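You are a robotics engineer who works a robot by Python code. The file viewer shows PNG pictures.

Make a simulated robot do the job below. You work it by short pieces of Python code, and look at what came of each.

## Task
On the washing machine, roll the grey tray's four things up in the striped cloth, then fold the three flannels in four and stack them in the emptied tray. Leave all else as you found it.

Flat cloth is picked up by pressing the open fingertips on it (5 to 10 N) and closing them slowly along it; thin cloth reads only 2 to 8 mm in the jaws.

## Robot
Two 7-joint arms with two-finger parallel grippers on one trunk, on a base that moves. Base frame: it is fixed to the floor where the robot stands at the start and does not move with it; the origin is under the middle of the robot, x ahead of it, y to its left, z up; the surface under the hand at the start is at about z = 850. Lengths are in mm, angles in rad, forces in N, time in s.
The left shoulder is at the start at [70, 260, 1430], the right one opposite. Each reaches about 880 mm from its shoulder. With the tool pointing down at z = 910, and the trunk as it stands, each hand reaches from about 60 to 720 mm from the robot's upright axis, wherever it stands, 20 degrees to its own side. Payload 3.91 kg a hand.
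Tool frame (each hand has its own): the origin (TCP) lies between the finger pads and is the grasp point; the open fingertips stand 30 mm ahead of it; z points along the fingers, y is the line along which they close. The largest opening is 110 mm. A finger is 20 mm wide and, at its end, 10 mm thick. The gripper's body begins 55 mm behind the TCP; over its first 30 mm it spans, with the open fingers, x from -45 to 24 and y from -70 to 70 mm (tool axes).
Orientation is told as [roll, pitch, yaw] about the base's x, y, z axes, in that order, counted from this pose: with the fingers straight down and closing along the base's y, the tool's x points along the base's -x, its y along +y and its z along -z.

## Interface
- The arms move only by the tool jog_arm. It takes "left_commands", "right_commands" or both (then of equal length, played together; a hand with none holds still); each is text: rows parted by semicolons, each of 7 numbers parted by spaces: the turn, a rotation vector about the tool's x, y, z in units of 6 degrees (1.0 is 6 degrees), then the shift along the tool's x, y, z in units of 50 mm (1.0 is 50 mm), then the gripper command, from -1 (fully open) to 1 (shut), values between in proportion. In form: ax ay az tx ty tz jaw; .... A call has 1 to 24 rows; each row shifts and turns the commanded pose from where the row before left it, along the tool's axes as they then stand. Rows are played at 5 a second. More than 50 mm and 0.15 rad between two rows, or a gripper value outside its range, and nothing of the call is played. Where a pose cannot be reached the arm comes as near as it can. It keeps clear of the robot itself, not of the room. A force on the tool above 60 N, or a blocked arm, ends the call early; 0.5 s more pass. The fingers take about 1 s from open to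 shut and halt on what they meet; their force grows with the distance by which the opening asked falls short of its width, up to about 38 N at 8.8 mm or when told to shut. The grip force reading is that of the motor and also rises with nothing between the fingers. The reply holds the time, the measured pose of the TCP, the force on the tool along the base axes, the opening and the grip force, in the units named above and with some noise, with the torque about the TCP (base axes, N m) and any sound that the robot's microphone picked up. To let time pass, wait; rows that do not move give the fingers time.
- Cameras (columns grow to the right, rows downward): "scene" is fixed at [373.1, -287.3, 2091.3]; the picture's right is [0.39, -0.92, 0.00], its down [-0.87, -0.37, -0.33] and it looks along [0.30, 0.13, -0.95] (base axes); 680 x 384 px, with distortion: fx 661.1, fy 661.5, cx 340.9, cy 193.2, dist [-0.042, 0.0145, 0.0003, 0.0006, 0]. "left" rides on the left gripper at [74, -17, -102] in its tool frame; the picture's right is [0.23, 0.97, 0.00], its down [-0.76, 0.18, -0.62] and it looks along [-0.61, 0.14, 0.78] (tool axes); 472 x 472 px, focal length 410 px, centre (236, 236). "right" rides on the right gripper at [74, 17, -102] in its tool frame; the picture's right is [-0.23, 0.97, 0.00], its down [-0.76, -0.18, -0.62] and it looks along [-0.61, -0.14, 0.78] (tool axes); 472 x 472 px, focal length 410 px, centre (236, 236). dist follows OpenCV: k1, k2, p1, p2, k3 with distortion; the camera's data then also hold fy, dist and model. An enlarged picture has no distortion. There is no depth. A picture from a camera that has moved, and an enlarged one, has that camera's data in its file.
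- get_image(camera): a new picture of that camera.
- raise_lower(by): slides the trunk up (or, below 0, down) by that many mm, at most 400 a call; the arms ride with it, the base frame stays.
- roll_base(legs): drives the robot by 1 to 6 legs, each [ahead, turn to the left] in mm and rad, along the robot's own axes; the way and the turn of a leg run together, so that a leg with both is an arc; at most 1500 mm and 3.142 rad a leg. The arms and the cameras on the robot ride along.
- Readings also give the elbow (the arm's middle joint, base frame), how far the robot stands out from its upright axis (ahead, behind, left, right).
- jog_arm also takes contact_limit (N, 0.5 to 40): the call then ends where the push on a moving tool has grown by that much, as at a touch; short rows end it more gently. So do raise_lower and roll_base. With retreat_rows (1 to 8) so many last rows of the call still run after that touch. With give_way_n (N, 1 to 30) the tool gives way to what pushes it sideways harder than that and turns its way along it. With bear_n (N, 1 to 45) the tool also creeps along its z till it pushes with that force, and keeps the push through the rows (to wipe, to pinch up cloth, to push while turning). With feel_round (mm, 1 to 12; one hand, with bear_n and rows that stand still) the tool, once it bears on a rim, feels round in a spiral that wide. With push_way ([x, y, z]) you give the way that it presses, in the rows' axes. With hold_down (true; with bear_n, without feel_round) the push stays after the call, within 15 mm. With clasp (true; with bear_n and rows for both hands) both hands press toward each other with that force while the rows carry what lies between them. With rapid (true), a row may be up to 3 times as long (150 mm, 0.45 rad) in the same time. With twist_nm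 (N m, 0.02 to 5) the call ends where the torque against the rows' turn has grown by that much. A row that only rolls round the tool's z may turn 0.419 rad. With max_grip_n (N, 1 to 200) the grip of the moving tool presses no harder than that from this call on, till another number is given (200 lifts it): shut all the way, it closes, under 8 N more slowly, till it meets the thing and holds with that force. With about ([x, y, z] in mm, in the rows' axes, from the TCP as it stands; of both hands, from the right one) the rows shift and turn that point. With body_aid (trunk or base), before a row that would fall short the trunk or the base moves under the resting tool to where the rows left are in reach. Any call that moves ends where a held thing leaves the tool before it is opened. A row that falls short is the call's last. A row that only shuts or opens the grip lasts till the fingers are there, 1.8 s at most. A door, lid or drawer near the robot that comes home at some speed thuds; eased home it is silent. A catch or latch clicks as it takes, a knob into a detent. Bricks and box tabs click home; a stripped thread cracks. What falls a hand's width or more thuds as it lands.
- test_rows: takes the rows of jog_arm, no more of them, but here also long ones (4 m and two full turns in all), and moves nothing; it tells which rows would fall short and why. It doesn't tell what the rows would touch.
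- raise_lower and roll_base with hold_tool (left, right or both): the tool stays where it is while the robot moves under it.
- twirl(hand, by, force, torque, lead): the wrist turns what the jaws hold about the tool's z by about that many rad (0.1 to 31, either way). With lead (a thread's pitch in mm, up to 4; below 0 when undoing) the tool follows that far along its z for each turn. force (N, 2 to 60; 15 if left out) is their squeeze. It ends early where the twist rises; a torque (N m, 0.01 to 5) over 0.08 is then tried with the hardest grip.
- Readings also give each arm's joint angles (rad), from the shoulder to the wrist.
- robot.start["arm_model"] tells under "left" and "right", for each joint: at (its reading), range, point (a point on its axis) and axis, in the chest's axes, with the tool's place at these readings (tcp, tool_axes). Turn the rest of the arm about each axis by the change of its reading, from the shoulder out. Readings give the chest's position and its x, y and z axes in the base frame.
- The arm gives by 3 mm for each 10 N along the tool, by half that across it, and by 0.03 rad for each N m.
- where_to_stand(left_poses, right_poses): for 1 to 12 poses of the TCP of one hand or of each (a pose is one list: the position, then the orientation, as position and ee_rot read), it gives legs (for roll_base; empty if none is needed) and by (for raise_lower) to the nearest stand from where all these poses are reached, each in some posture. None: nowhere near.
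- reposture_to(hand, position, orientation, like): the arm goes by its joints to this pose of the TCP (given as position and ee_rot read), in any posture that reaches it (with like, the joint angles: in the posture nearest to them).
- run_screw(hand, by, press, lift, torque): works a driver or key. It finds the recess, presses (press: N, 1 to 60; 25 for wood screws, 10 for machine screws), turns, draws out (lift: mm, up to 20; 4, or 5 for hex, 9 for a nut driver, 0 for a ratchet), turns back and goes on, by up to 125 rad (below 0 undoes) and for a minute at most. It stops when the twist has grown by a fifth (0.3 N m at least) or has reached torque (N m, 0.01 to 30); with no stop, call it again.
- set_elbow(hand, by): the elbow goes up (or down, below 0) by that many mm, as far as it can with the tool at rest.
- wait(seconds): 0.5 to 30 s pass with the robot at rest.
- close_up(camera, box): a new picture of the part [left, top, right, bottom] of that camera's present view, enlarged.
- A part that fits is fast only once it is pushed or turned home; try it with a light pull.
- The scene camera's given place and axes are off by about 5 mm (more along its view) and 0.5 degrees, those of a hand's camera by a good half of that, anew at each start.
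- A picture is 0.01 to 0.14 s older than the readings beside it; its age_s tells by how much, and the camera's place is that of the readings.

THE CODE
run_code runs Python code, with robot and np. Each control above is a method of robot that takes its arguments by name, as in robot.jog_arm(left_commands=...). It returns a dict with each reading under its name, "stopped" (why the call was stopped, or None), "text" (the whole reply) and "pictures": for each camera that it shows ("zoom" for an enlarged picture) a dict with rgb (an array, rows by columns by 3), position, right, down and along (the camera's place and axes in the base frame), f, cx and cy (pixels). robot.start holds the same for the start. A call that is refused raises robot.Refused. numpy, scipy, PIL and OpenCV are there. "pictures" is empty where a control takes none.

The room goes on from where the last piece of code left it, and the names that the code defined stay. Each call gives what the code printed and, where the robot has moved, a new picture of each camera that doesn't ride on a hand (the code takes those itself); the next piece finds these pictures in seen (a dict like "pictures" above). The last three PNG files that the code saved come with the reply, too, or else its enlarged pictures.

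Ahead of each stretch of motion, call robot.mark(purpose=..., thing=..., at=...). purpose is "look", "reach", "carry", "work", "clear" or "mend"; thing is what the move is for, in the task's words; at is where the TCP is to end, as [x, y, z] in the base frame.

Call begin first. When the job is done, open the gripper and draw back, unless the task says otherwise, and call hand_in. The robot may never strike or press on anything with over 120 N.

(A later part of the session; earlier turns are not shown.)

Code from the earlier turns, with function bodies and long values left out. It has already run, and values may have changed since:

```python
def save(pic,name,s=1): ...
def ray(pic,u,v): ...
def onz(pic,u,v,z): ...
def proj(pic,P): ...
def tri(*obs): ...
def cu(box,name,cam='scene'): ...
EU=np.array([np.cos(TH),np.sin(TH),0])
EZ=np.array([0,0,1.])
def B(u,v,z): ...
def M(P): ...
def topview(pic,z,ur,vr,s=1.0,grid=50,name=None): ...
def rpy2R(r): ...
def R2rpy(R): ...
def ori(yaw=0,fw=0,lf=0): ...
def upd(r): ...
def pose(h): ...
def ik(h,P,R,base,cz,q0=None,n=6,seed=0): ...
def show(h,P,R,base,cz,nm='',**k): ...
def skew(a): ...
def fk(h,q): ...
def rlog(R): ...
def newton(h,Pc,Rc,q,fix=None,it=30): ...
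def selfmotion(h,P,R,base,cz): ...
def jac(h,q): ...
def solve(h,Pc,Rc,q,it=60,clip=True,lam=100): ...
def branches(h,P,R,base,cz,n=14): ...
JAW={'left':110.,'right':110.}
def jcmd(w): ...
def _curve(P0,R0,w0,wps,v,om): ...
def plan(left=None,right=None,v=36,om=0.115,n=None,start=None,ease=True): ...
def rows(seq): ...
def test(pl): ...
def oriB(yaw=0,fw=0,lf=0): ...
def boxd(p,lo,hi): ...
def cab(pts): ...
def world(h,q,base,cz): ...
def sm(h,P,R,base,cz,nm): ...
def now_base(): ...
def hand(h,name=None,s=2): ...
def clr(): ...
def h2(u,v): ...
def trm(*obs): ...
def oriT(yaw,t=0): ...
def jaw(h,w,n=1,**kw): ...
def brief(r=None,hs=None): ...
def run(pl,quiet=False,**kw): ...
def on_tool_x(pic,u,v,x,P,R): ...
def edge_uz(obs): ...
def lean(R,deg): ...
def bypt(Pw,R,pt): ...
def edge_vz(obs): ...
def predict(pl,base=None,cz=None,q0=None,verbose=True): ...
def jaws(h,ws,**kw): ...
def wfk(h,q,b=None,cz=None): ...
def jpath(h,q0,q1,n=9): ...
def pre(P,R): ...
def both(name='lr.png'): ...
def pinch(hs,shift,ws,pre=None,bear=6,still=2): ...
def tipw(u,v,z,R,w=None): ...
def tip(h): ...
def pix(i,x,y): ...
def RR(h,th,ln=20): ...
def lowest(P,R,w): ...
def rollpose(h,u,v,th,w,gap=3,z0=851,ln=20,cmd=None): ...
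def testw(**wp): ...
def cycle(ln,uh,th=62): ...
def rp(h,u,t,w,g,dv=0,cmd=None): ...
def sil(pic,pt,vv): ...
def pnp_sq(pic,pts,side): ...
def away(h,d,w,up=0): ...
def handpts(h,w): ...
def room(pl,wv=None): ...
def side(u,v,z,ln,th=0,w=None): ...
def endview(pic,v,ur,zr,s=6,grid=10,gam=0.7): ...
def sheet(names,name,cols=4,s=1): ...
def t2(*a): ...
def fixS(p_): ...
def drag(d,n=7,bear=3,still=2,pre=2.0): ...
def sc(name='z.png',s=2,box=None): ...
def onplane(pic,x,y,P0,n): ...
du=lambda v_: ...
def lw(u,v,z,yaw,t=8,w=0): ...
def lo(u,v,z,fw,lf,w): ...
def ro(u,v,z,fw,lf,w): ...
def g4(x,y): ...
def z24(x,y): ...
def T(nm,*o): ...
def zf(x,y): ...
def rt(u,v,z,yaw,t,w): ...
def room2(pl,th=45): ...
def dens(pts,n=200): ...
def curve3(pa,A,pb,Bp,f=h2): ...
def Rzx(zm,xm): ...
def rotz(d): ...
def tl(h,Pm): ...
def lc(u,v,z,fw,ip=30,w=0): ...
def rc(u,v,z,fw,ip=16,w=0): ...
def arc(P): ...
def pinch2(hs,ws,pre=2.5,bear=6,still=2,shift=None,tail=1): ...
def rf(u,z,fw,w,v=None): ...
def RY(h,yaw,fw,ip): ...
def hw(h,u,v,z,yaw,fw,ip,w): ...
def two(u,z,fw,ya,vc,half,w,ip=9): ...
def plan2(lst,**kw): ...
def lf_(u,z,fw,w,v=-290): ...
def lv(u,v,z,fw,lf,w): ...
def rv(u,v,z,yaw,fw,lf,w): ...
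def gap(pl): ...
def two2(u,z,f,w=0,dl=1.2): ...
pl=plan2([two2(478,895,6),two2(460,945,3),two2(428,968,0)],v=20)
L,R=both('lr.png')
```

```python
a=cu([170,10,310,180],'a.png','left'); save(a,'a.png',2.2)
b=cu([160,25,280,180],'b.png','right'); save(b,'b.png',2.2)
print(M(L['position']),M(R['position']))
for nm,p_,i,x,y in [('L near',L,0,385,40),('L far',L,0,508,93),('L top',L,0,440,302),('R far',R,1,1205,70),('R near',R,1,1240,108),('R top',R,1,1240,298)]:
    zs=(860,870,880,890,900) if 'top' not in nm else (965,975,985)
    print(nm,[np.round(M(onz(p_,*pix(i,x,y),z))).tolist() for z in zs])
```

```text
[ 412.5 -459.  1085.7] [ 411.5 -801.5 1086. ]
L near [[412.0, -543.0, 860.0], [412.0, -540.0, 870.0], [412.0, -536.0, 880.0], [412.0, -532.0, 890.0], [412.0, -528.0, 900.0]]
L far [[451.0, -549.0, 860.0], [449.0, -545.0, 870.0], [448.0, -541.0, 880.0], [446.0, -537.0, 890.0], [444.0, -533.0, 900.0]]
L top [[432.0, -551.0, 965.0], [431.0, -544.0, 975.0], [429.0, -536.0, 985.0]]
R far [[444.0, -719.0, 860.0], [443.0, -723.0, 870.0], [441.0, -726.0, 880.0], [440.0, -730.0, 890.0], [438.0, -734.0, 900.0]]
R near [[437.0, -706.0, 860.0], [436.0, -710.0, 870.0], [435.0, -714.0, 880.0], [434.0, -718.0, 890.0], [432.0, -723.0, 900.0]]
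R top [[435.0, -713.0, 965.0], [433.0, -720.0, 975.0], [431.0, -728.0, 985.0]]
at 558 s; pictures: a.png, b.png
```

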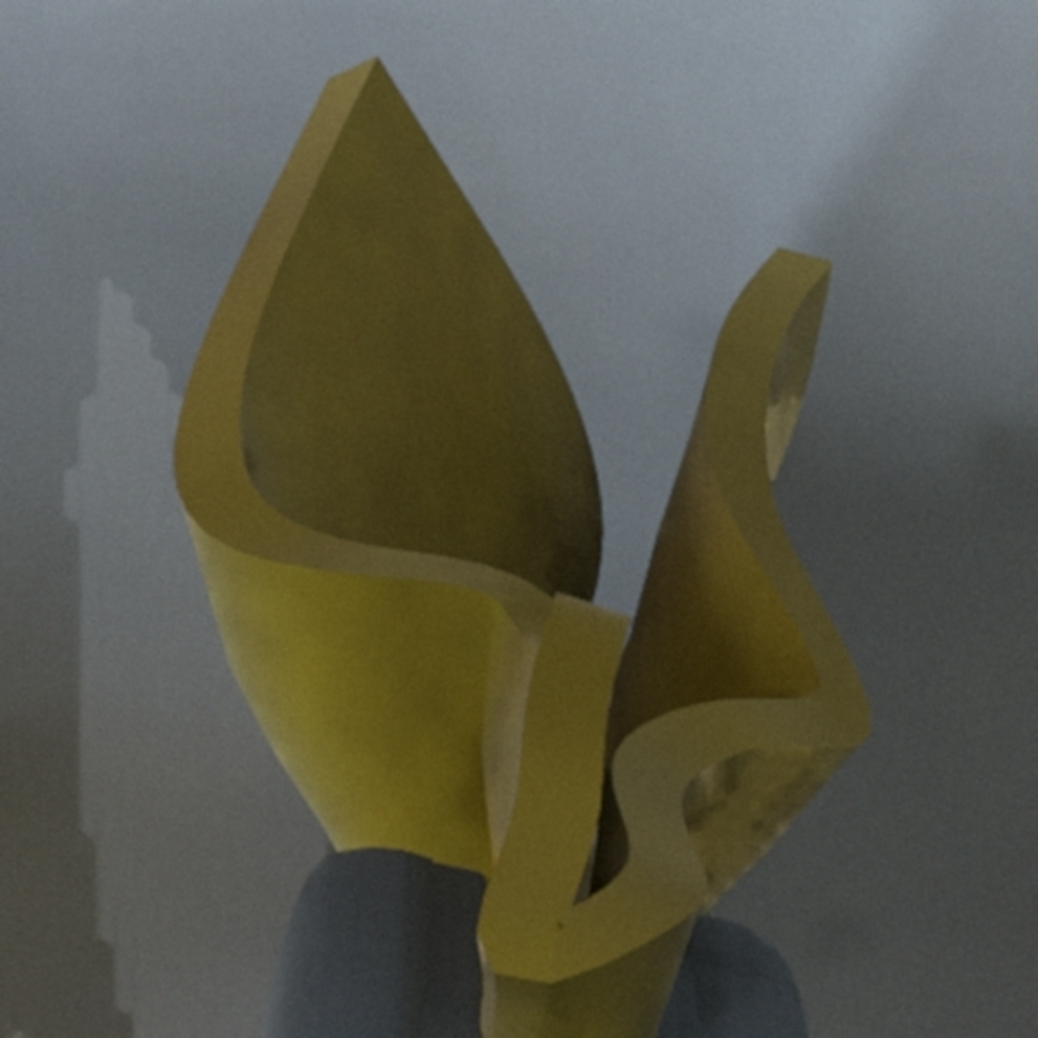

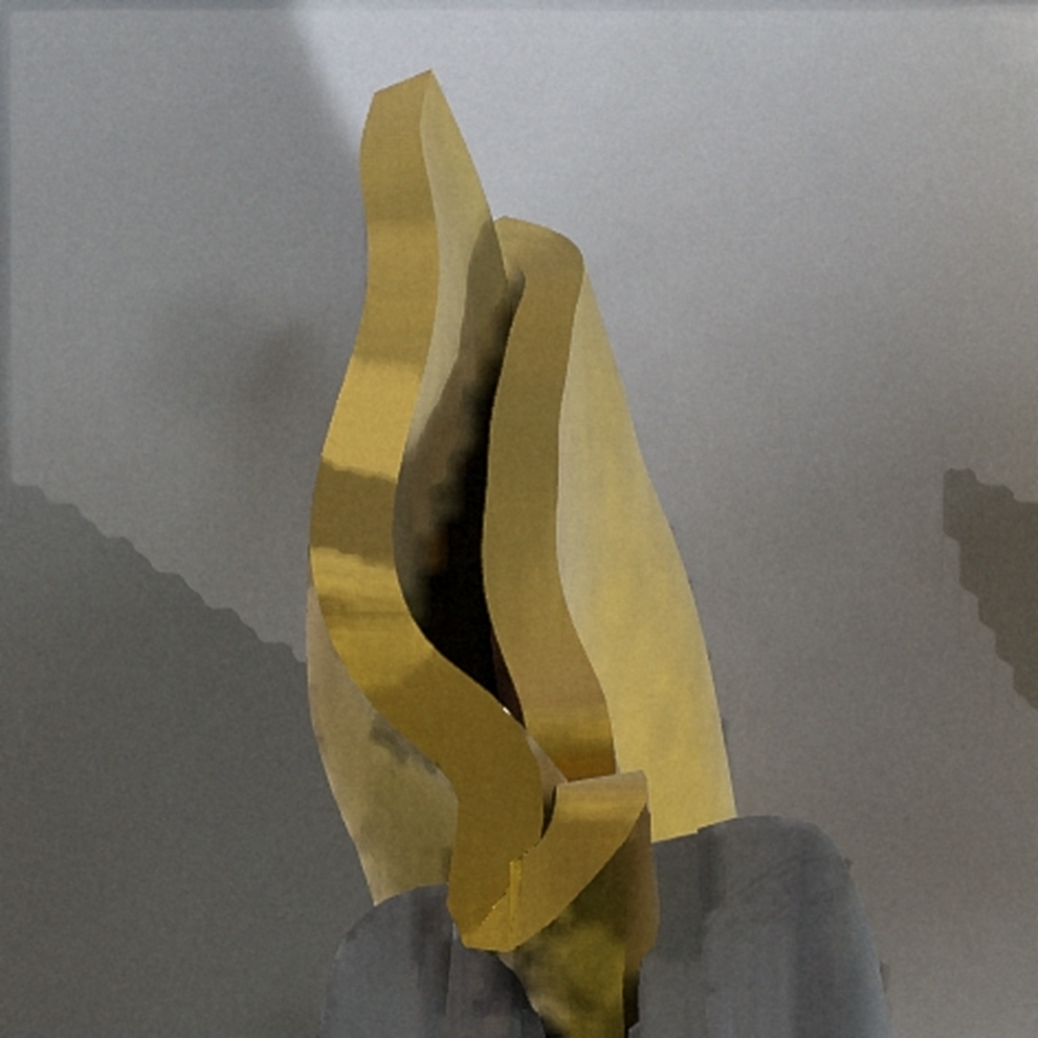

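```python
pl=plan2([two2(443,950,-3),two2(475,929,-10),two2(517,901,-20),two2(556,871,-28)],v=17)
predict(pl); test(pl); room(pl); room2(pl,90); gap(pl)
```

```text
pred left min cab 155 at 8 max err 0.2 [1.67, -0.03, -2.43, 0.79, -1.24, 1.13, 0.79] [ 441.4 -463.3 1211.5]
pred right min cab 160 at 8 max err 0.3 [1.65, -0.27, -2.55, 0.66, -0.97, 1.29, 1.14] [ 424.5 -833.3 1200.9]
TEST (12 rows): every row is in reach
room left {('finger', 'counter'): (np.float64(12.4), 12.0)}
room right {('finger', 'counter'): (np.float64(12.4), 12.0)}
cupboard left {}
cupboard right {}
gap [94, 93, 93, 93, 93, 93, 93, 93, 93, 93, 93, 93, 93]
at 558 s; pictures: scene
```

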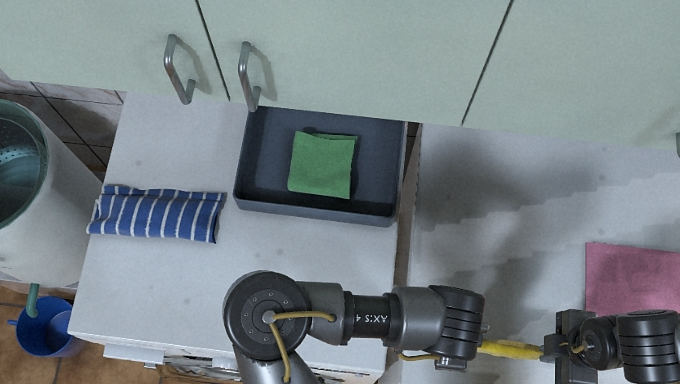

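```python
robot.mark(purpose='mend',thing='yellow flannel',at=pl['right'][-1][0].tolist())
run(pl)
L,R=both('lr.png'); Z=sc('z.png',2,[420,240,580,384]); print(tip('left'),tip('right'))
```

```text
t=560.9 stopped=None
 l uvz [ 571.4 -547.7  895.9] z^ [-0.47, -0.16, -0.87] yaw -90 w 7.0 gf 24.1 F [-0.5 -0.5  0. ] elbow [ 440.9 -464.5 1210. ] q [1.66, -0.04, -2.44, 0.77, -1.24, 1.14, 0.79]
 r uvz [ 568.9 -712.1  897.8] z^ [-0.46, 0.16, -0.87] yaw 90 w 4.7 gf 37.8 F [0.1 0.1 0. ] elbow [ 423.8 -828.1 1198. ] q [1.64, -0.28, -2.54, 0.63, -1.04, 1.29, 1.07]
 base [186.7, -665.2, 0.283] chest z 1199 cab {'left': 184, 'right': 197}
[ 557.4 -552.4  869.8] [ 555.1 -707.4  871.6]
at 561 s; pictures: scene, lr.png, z.png
```

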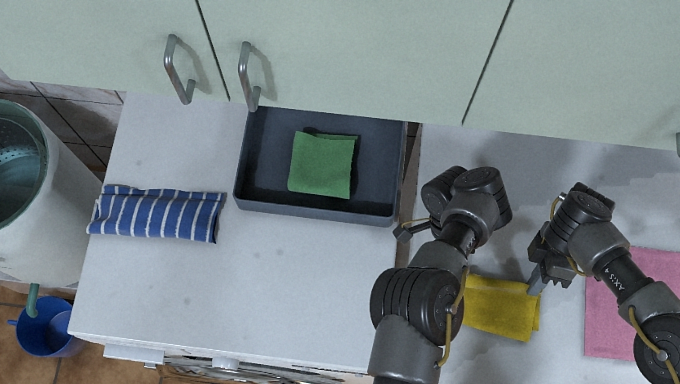

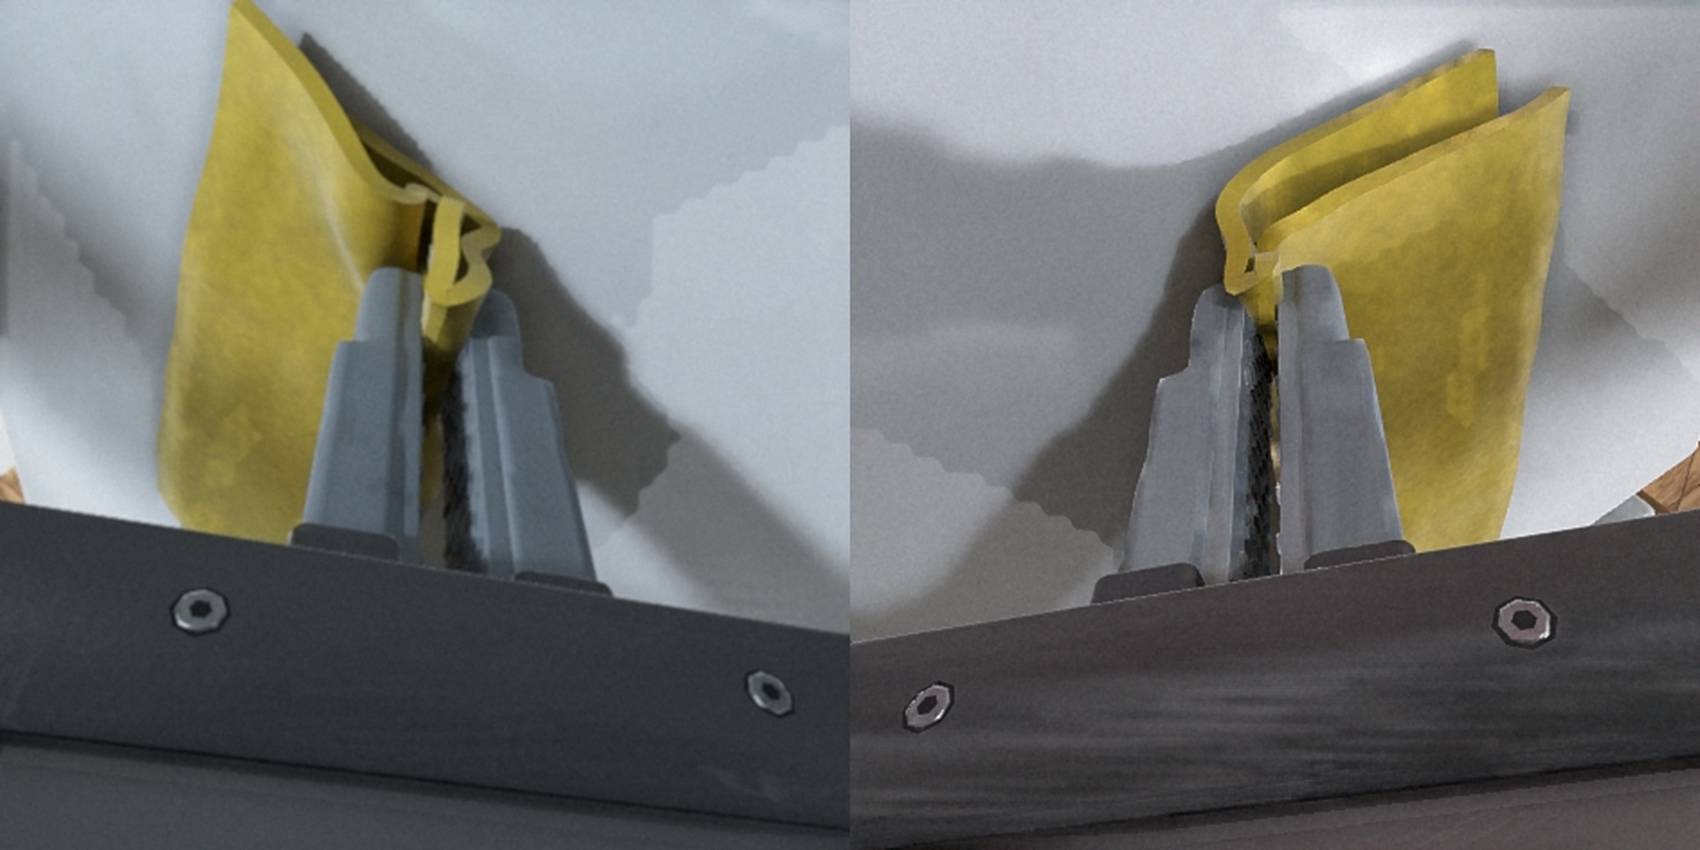

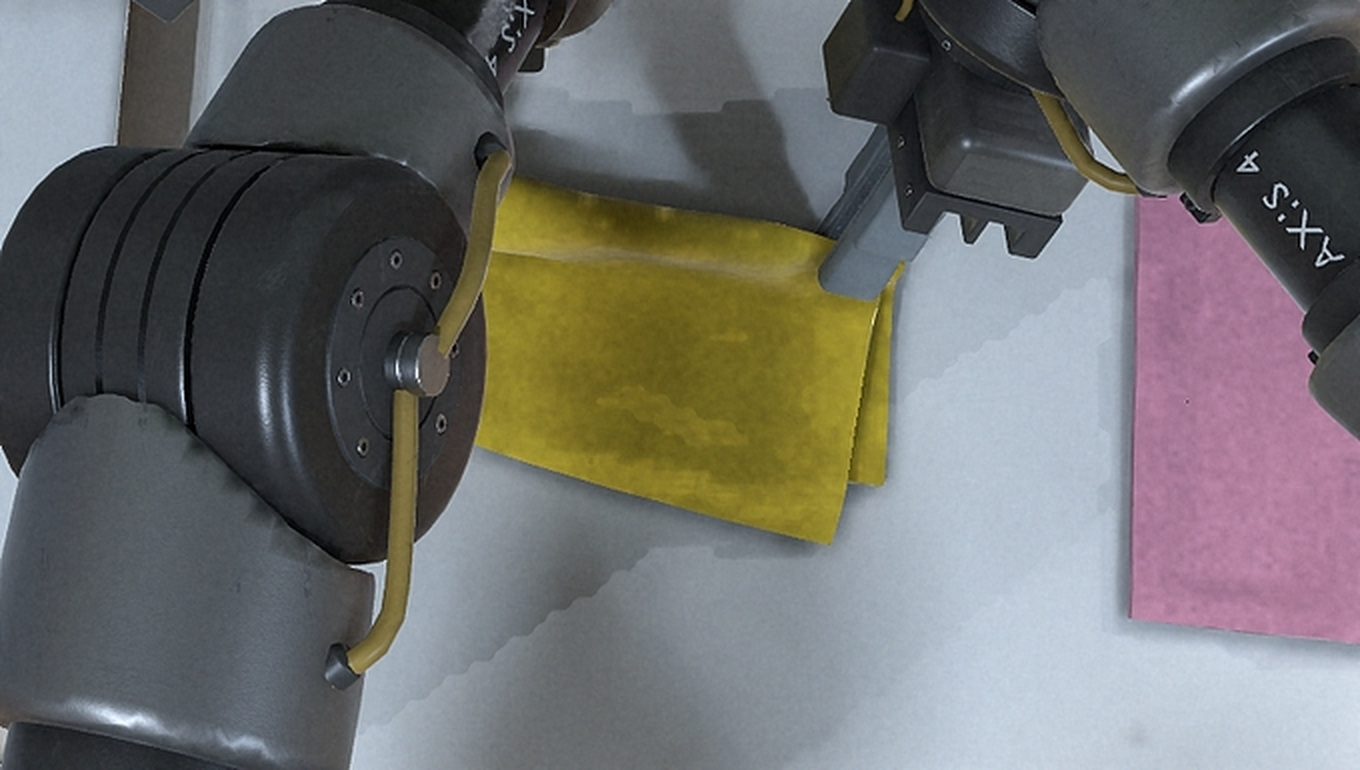

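```python
print('R top',np.round(M(onz(R,*pix(1,1570,95),855)),1),'R low',np.round(M(onz(R,*pix(1,1495,57),855)),1))
print('Z top',np.round(M(onz(Z,*h2(832,543),855)),1),'Z low',np.round(M(onz(Z,*h2(883,486),855)),1))
print('L top',[np.round(M(onz(L,*pix(0,232,5),z)),1) for z in (855,862)])
print('L edge',[np.round(M(onz(L,*pix(0,x,y),857)),1) for x,y in[(215,130),(195,210),(175,330),(160,480)]])
print('L low edge',[np.round(M(onz(L,*pix(0,x,y),851)),1) for x,y in[(358,120),(420,165),(470,200)]])
print('Z edge',[np.round(M(onz(Z,*h2(x,y),857)),1) for x,y in[(482,445),(600,482),(720,517)]])
```

```text
R top [ 461. -708.  855.] R low [ 483.8 -726.3  855. ]
Z top [ 463.2 -710.6  855. ] Z low [ 484.9 -727.7  855. ]
L top [array([ 493.4, -520.5,  855. ]), array([ 499.1, -517.2,  862. ])]
L edge [array([ 491.4, -547.6,  857. ]), array([ 485.5, -571.7,  857. ]), array([ 477.8, -617.2,  857. ]), array([ 468.2, -700.3,  857. ])]
L low edge [array([ 523.9, -532.6,  851. ]), array([ 540.1, -535.2,  851. ]), array([ 552.9, -537. ,  851. ])]
Z edge [array([ 482.1, -587.8,  857. ]), array([ 474.2, -629.3,  857. ]), array([ 467.2, -671.2,  857. ])]
at 561 s; pictures: none, as the robot has not moved
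```

```python
pl=plan(left=[hw('left',575,-552,869,0,-20,9,22),hw('left',593,-549,873,0,-11,9,24),hw('left',585,-520,903,0,-3,12,30),hw('left',540,-480,912,0,2,18,36)],
        right=[hw('right',573,-708,869,0,-20,9,22),hw('right',591,-711,873,0,-11,9,24),hw('right',575,-735,903,0,-3,12,30),hw('right',505,-745,912,0,4,14,32)],v=22,
        start={h:(*pose(h),20) for h in ('left','right')})
predict(pl); room(pl); room2(pl,90); test(pl)
robot.mark(purpose='clear',thing='yellow flannel',at=pl['right'][-1][0].tolist())
jaw(['left','right'],20)
run(pl)
L,R=both('lr.png'); Z=sc('z.png',2,[420,240,580,384]); print(tip('left'),tip('right'))
```

```text
pred left min cab 142 at 5 max err 0.1 [1.73, 0.68, -1.86, 1.75, -1.07, 0.21, 1.09] [ 373.4 -215.1 1239. ]
pred right min cab 147 at 5 max err 0.3 [1.7, 0.32, -1.78, 1.82, -1.13, 0.03, 1.5] [  429.7 -1041.3  1241.4]
room left {('finger', 'counter'): (np.float64(6.9), 0.0)}
room right {('finger', 'counter'): (np.float64(8.1), 1.0)}
cupboard left {}
cupboard right {}
TEST (10 rows): every row is in reach
t=563.9 stopped=None
 l uvz [ 538.8 -471.3  941. ] z^ [0.03, -0.3, -0.95] yaw -90 w 34.3 gf 0.1 F [ 0.2 -1.2  0.1] elbow [ 374.3 -217.  1248. ] q [1.76, 0.66, -1.91, 1.75, -1.03, 0.22, 1.12]
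 r uvz [ 502.7 -752.9  941. ] z^ [0.07, 0.24, -0.97] yaw 90 w 31.6 gf 0.0 F [ 0.   0.1 -0.2] elbow [  427.9 -1039.7  1254. ] q [1.75, 0.32, -1.85, 1.83, -1.07, 0.05, 1.51]
 base [186.7, -665.2, 0.283] chest z 1198 cab {'left': 181, 'right': 199}
[ 539.8 -480.5  912.4] [ 504.7 -745.7  912. ]
at 564 s; pictures: scene, lr.png, z.png
```

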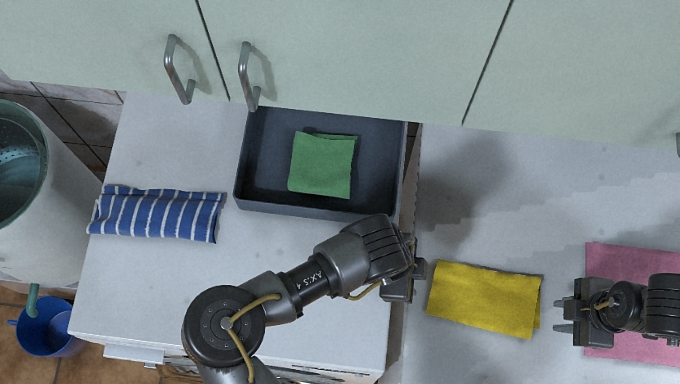

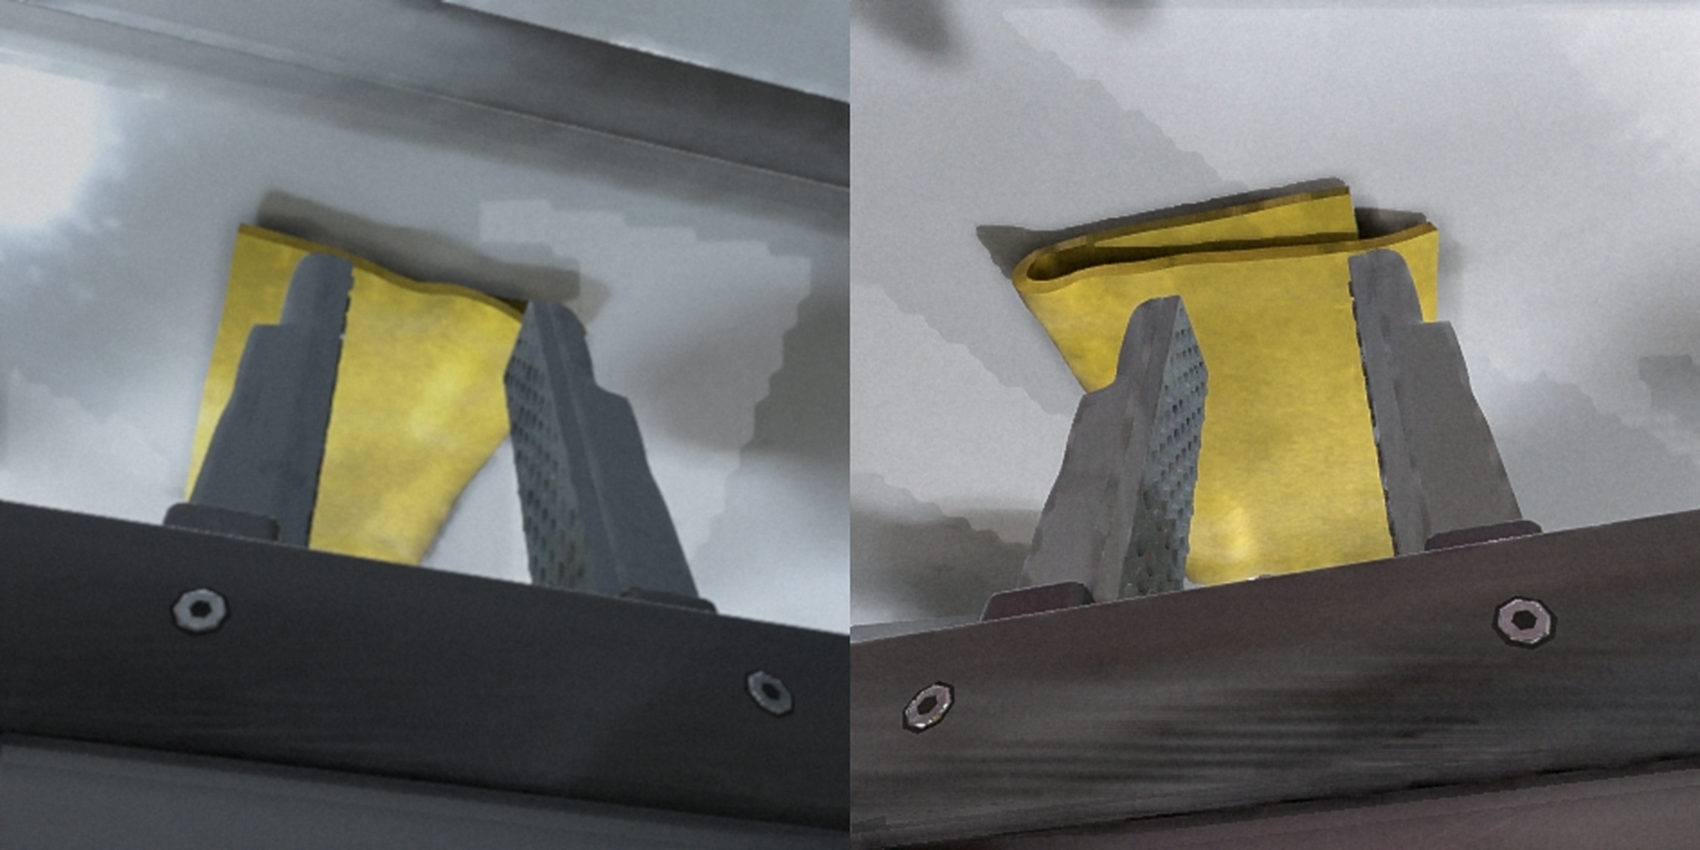

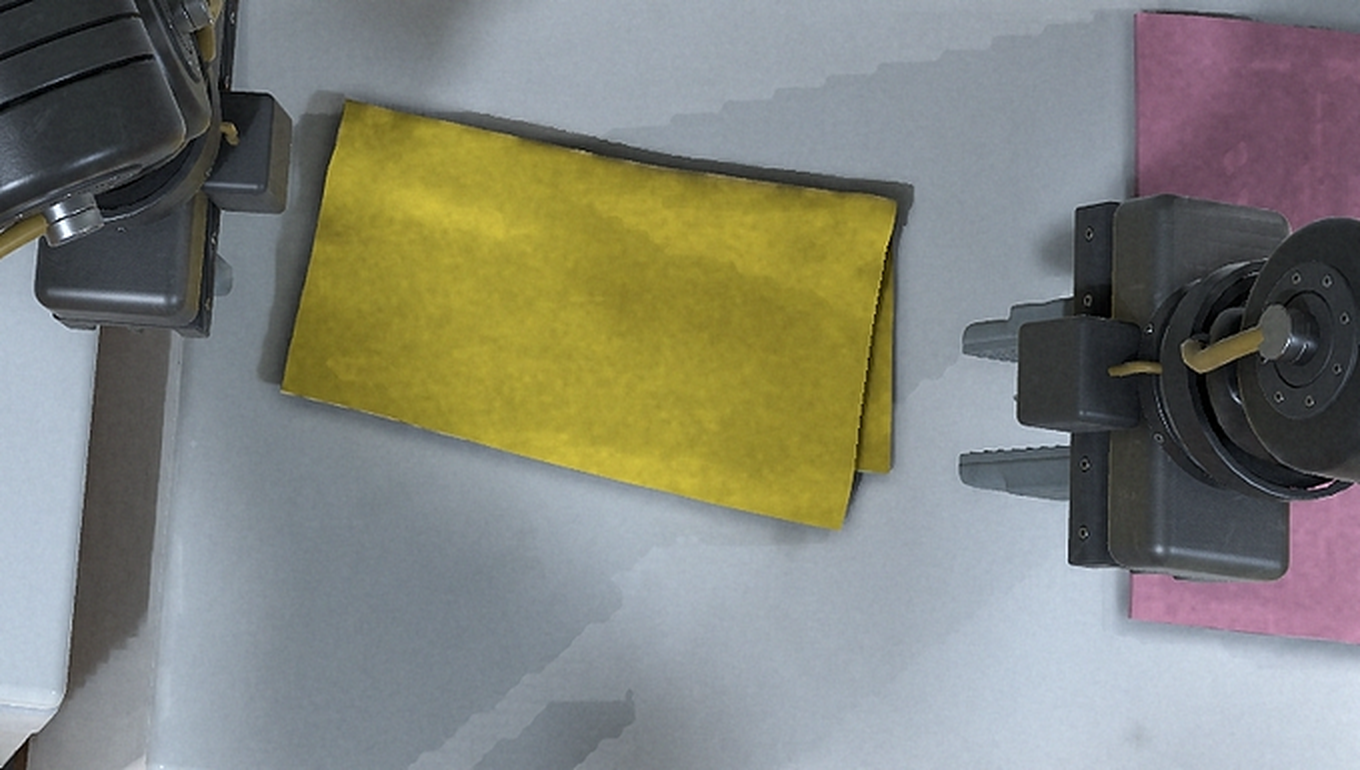

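```python
T('top R corner',(R,*pix(1,1437,230)),(Z,*h2(842,529)))
T('low R corner',(R,*pix(1,1349,193)),(Z,*h2(890,472)))
T('top L corner',(L,*pix(0,239,234)),(Z,*h2(282,391)))
T('spine R',(R,*pix(1,1013,275)),(Z,*h2(897,201)))
print('spine L',np.round(M(onz(Z,*h2(346,99),860)),1))
topview(Z,858,(440,620),(-760,-490),s=4,grid=20,name='tv.png')
a=cu([120,110,340,230],'a.png','left'); save(a,'a.png',2.2)
```

```text
top R corner [ 467.8 -713.6  856.5] [0.4 0.4]
low R corner [ 489.6 -729.9  855.6] [0.2 0.2]
top L corner [ 492.7 -516.9  862.2] [1.2 1.2]
spine R [ 584.9 -728.3  863.4] [0.5 0.5]
spine L [ 599.  -531.5  860. ]
at 564 s; pictures: tv.png, a.png
```

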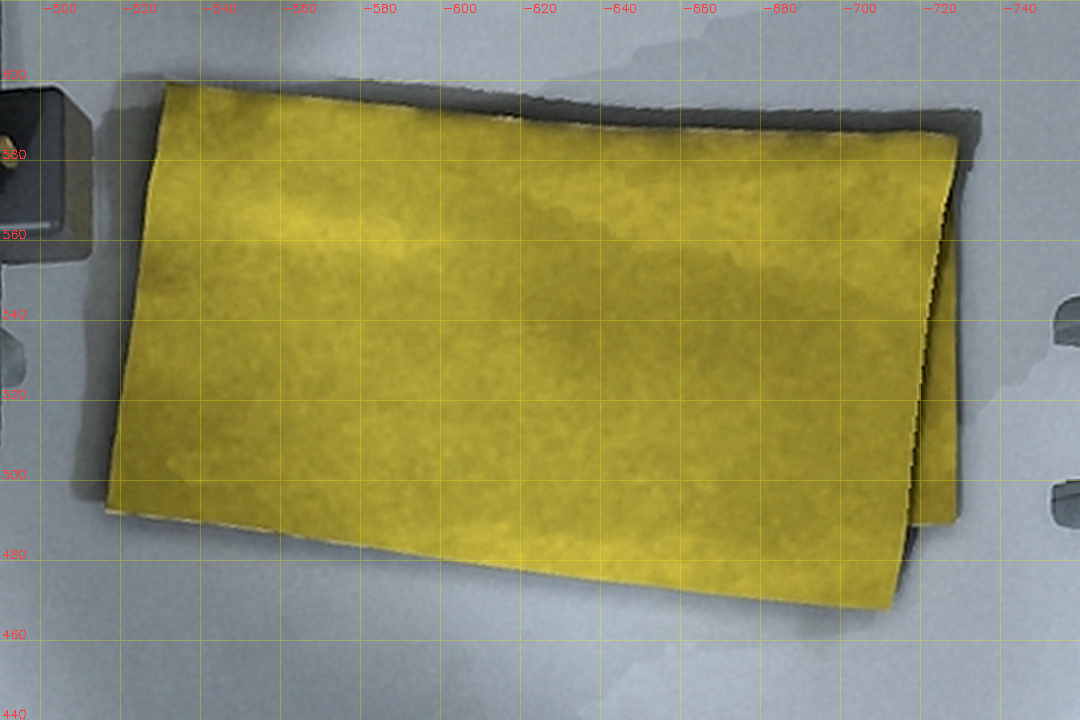

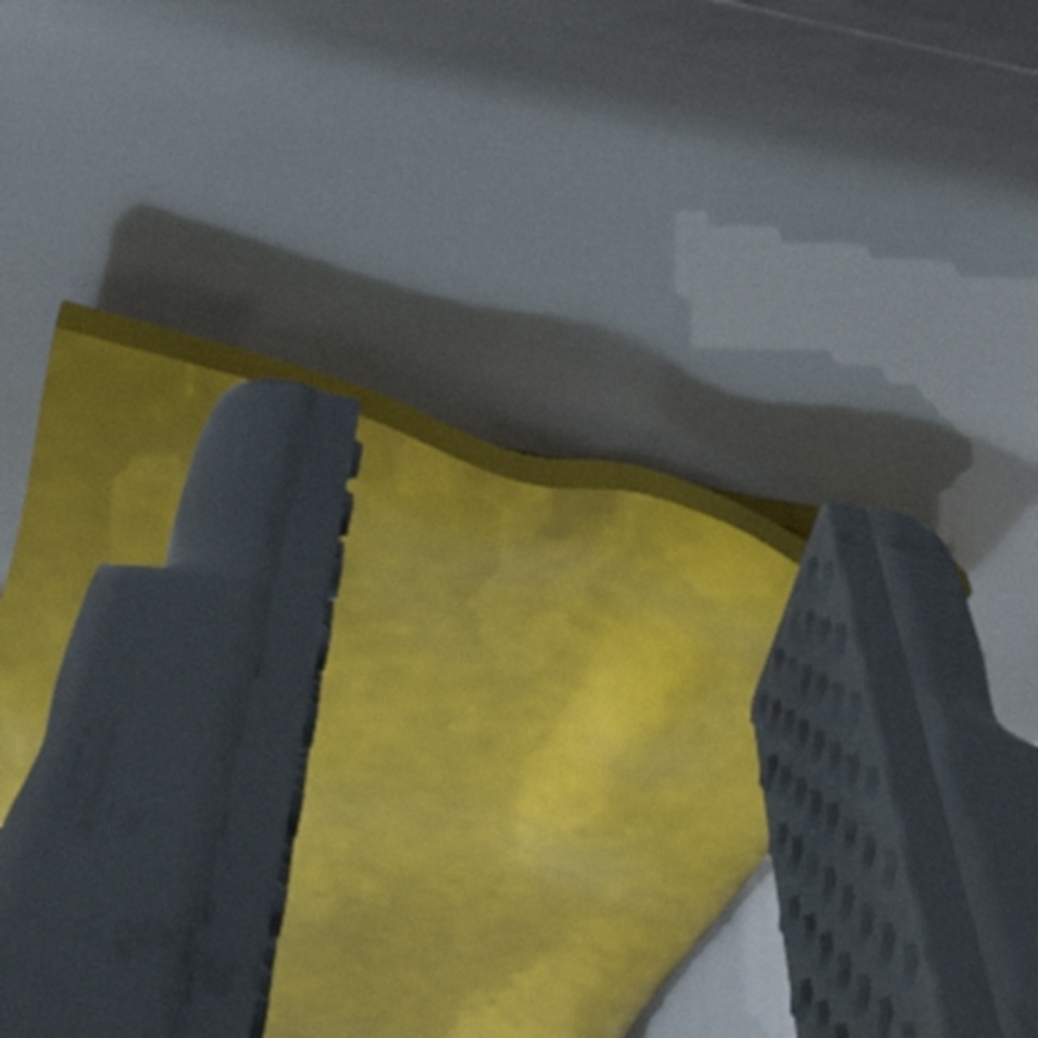

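```python
pl=plan(left=[hw('left',565,-520,900,0,3,15,18),hw('left',585,-546,872,0,3,10,6)],
        right=[hw('right',486,-716,898,-4,7,9,28),hw('right',476,-699,872,-6,9,5,26)],v=20)
predict(pl); room(pl); gap(pl); test(pl)
robot.mark(purpose='mend',thing='yellow flannel',at=pl['right'][-1][0].tolist())
run(pl)
L,R=both('lr.png'); print(tip('left'),tip('right')); print(M(pose('right')[1][:,1]))
```

```text
pred left min cab 171 at 4 max err 0.1 [1.7, 0.37, -1.96, 1.49, -1.06, 0.17, 1.15] [ 424.9 -319.9 1233.3]
pred right min cab 199 at 0 max err 0.3 [1.71, 0.05, -1.9, 1.82, -1.18, -0.11, 1.85] [ 440.4 -939.5 1242.6]
room left {}
room right {}
gap [225, 209, 182, 155, 131, 110, 95, 89]
TEST (7 rows): every row is in reach
t=565.8 stopped=None
 l uvz [ 583.3 -541.1  901.2] z^ [0.05, -0.18, -0.98] yaw -90 w 5.5 gf 0.1 F [-0.1 -0.5  0.1] elbow [ 425.1 -318.2 1230. ] q [1.69, 0.37, -1.94, 1.48, -1.07, 0.18, 1.14]
 r uvz [ 471.  -701.2  901.5] z^ [0.16, 0.07, -0.98] yaw 84 w 25.7 gf 0.0 F [0.1 0.1 0.3] elbow [ 440.2 -940.1 1244. ] q [1.72, 0.06, -1.91, 1.82, -1.18, -0.1, 1.85]
 base [186.7, -665.2, 0.283] chest z 1197 cab {'left': 178, 'right': 216}
[ 584.7 -546.5  871.7] [ 475.7 -699.1  872. ]
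[-1.   0.1 -0.2]
at 566 s; pictures: scene, lr.png
```

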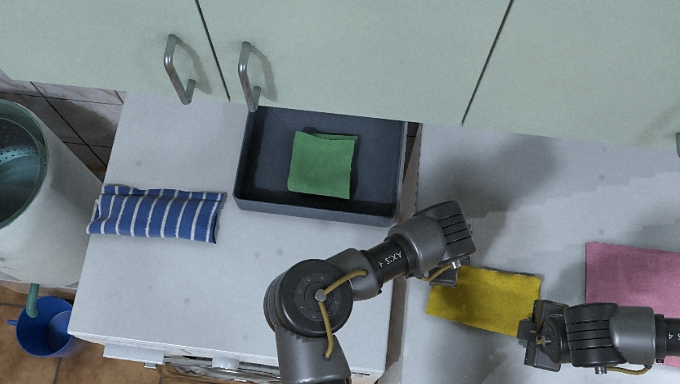

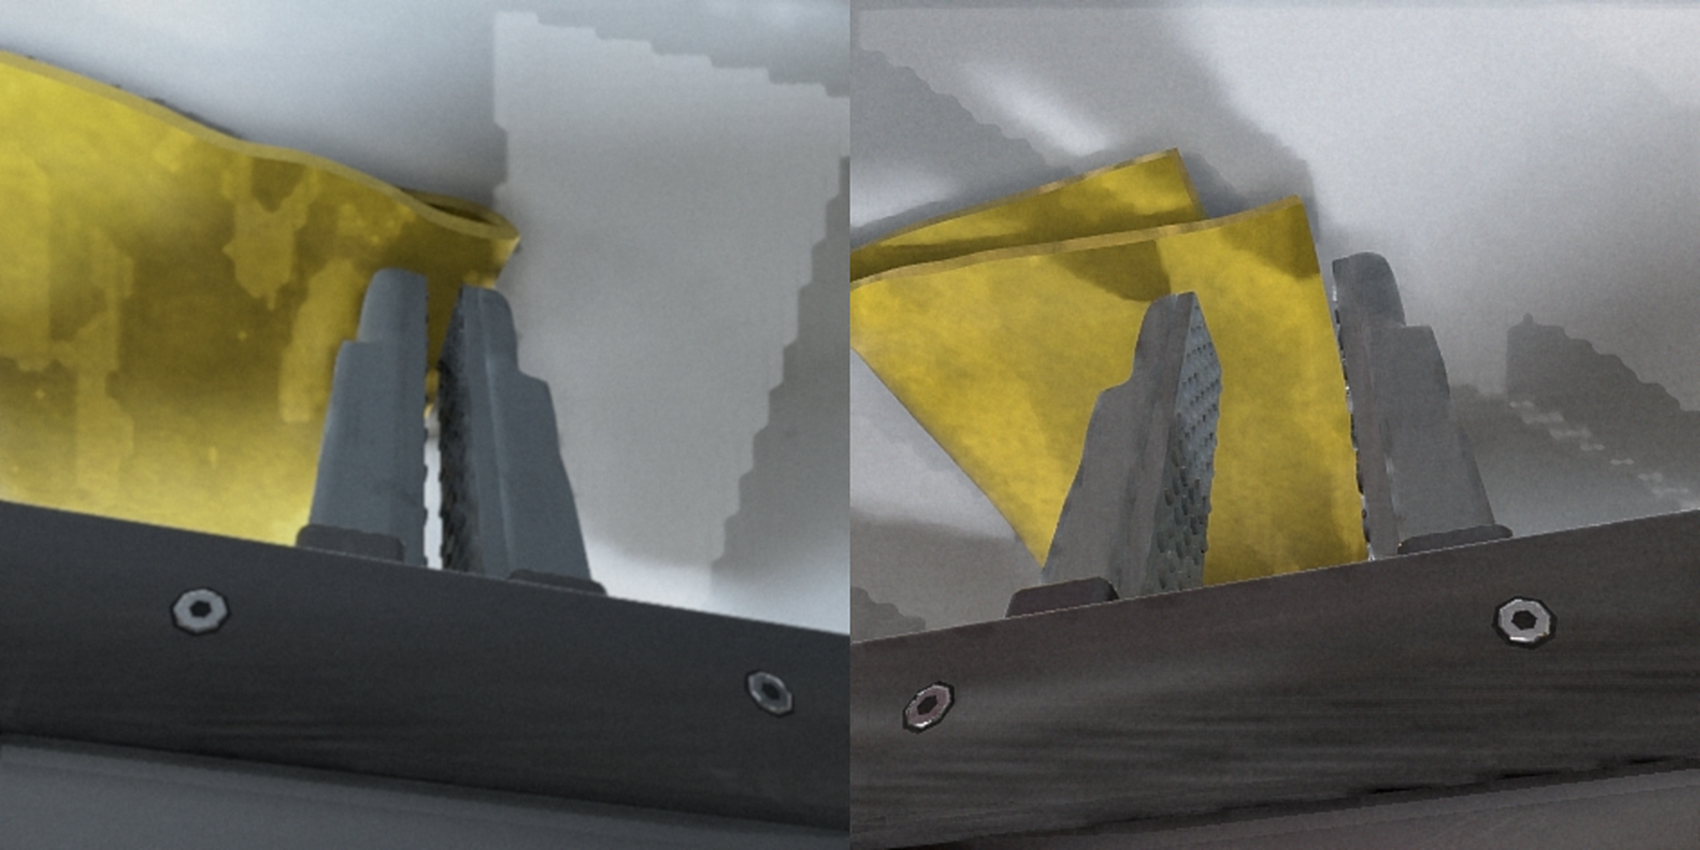

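```python
print(np.round(M(onz(R,*pix(1,1300,203),856)),1),np.round(M(onz(R,*pix(1,1178,153),855)),1))
def press(seqs,bear=5):
    r=upd(robot.jog_arm(**{h+'_commands':'; '.join(rows(s)) for h,s in seqs.items()},bear_n=bear))
    for h,s in seqs.items(): JAW[h]=s[-1][2]
    extra=[l for l in r['text'].split('\n') if not any(l.startswith(k_) for k_ in robot.start.keys()) and 'joints allow' not in l]
    if extra: print('  >>',' | '.join(extra))
    brief(r); return r
def edgeseq(h,sgn,Rs,ws,pre=3,still=2,tail=1,wmin=5):
    """finger at sgn*y stays put; Rs, ws: orientation and opening row by row"""
    P,R_=pose(h); w0=JAW[h]; s=[(P,R_,w0)]; P=P-pre*EZ; s+=[(P,R_,w0)]*(1+still)
    F=P+R_@np.array([0,sgn*w0/2,30])
    for Rn,w in zip(Rs,ws): s.append((F-Rn@np.array([0,sgn*max(w,wmin)/2,30]),Rn,w))
    return s+[s[-1]]*tail
robot.mark(purpose='mend',thing='yellow flannel',at=hw('right',485,-700,855,-6,19,5,0)[0].tolist())
run(plan(left=[hw('left',585,-546,861,0,3,10,6)],right=[hw('right',476.5,-699,858.5,-6,9,5,26)],v=14),quiet=True)
sR=edgeseq('right',-1,[RY('right',-6,f,5) for f in (10,12,15,18,19)],[22,17,13,9,0])
P,R_=pose('left'); sL=[(P,R_,6)]+[(P-3*EZ,R_,6)]*(len(sR)-1)
press({'left':sL,'right':sR},bear=4)
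L,R=both('lr.png'); print(tip('left'),tip('right'))
```

```text
[ 468.1 -712.9  856. ] [ 488.8 -729.2  855. ]
t=569.3 stopped=None
 l uvz [ 583.8 -540.9  887.7] z^ [0.06, -0.17, -0.98] yaw -90 w 5.5 gf 0.1 F [-0.2 -0.6  3.3] elbow [ 426.5 -320.7 1221. ] q [1.67, 0.36, -1.95, 1.48, -1.06, 0.15, 1.13]
 r uvz [ 477.2 -701.5  883.3] z^ [0.33, 0.05, -0.94] yaw 84 w 3.5 gf 38.1 F [-0.5 -0.1  1.2] elbow [ 440.4 -921.5 1233. ] q [1.7, 0.01, -1.96, 1.88, -1.2, -0.33, 1.94]
 base [186.7, -665.2, 0.283] chest z 1196 cab {'left': 189, 'right': 219}
[ 585.4 -546.1  858.2] [ 487.2 -700.   855. ]
at 569 s; pictures: scene, lr.png
```

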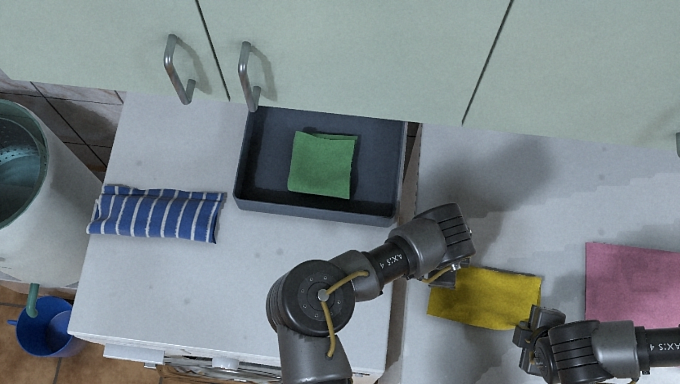

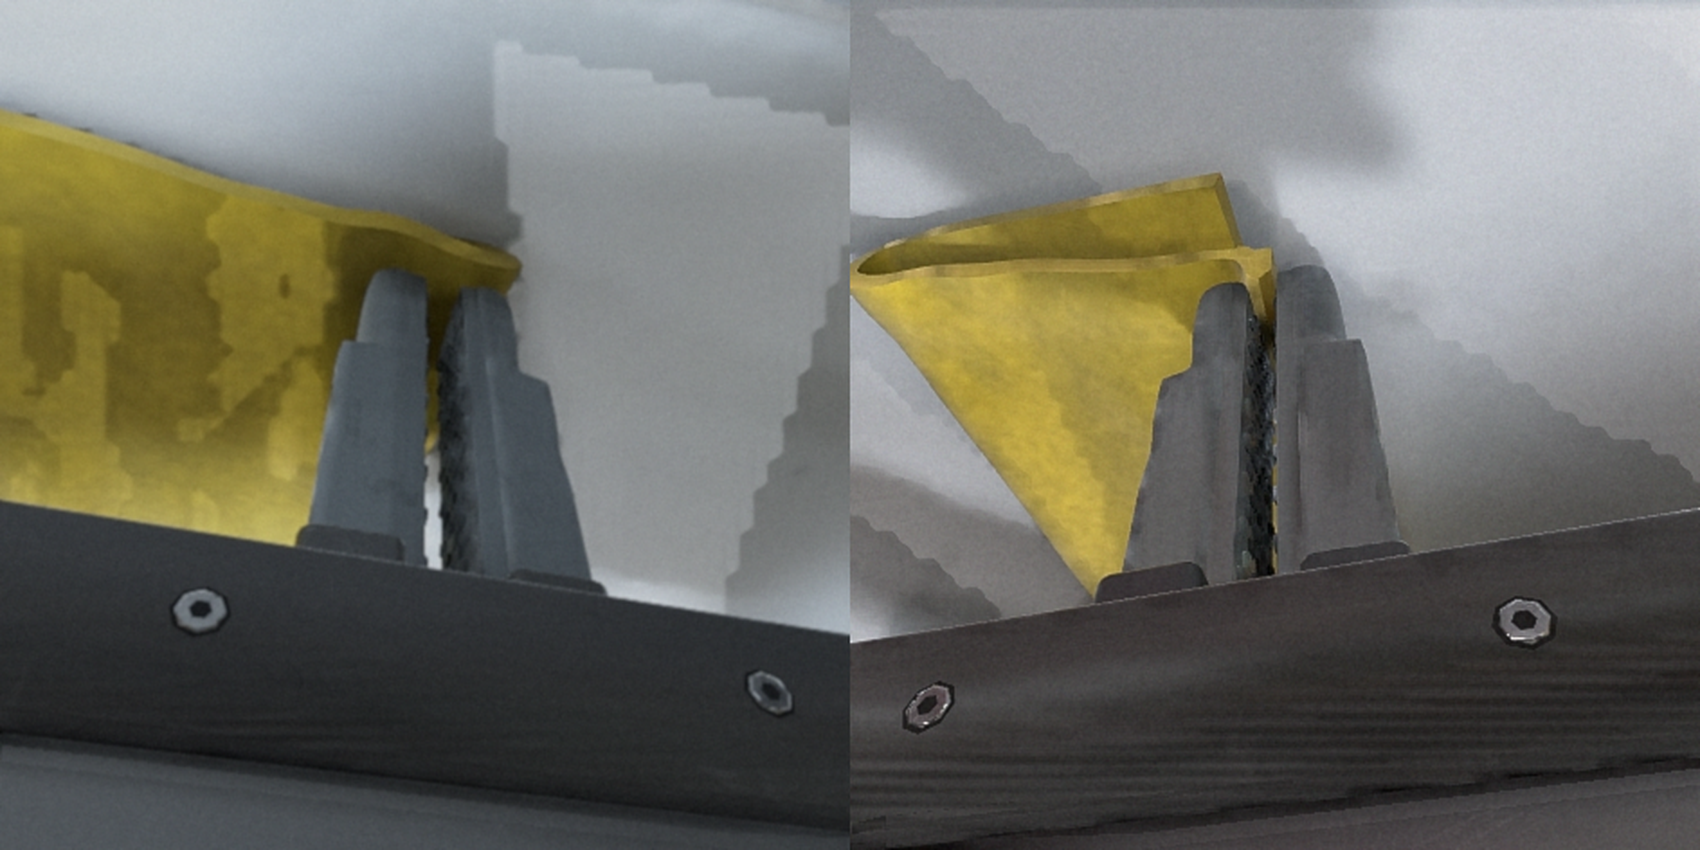

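```python
pl=plan(right=[hw('right',497,-701,880,-5,19,6,0),hw('right',530,-708,900,-2,20,7,0),hw('right',520,-714,880,0,24,8,0),hw('right',510,-717,870,0,27,8,0)],v=17)
predict(pl); test(pl)
robot.mark(purpose='mend',thing='yellow flannel',at=pl['right'][-1][0].tolist())
run(pl)
L,R=both('lr.png'); Z=sc('z.png',2,[420,240,580,384]); print(tip('left'),tip('right'))
```

```text
pred right min cab 209 at 4 max err 0.2 [1.71, 0.1, -1.99, 1.97, -1.13, -0.51, 1.8] [ 440.8 -960.1 1237.9]
TEST (8 rows): every row is in reach
t=571.4 stopped=None
 l uvz [ 583.7 -540.9  887.3] z^ [0.06, -0.17, -0.98] yaw -90 w 5.5 gf 0.1 F [-0.6 -1.2  4.7] elbow [ 426.5 -320.7 1220. ] q [1.68, 0.36, -1.94, 1.48, -1.06, 0.15, 1.14]
 r uvz [ 495.7 -720.9  894.7] z^ [0.45, 0.14, -0.88] yaw 90 w 3.5 gf 38.4 F [-0.1  0.1 -0.1] elbow [ 440.6 -960.1 1236. ] q [1.72, 0.11, -1.99, 1.98, -1.13, -0.52, 1.8]
 base [186.7, -665.2, 0.283] chest z 1193 cab {'left': 189, 'right': 224}
[ 585.3 -546.   857.8] [ 509.2 -716.7  868.3]
at 571 s; pictures: scene, lr.png, z.png
```

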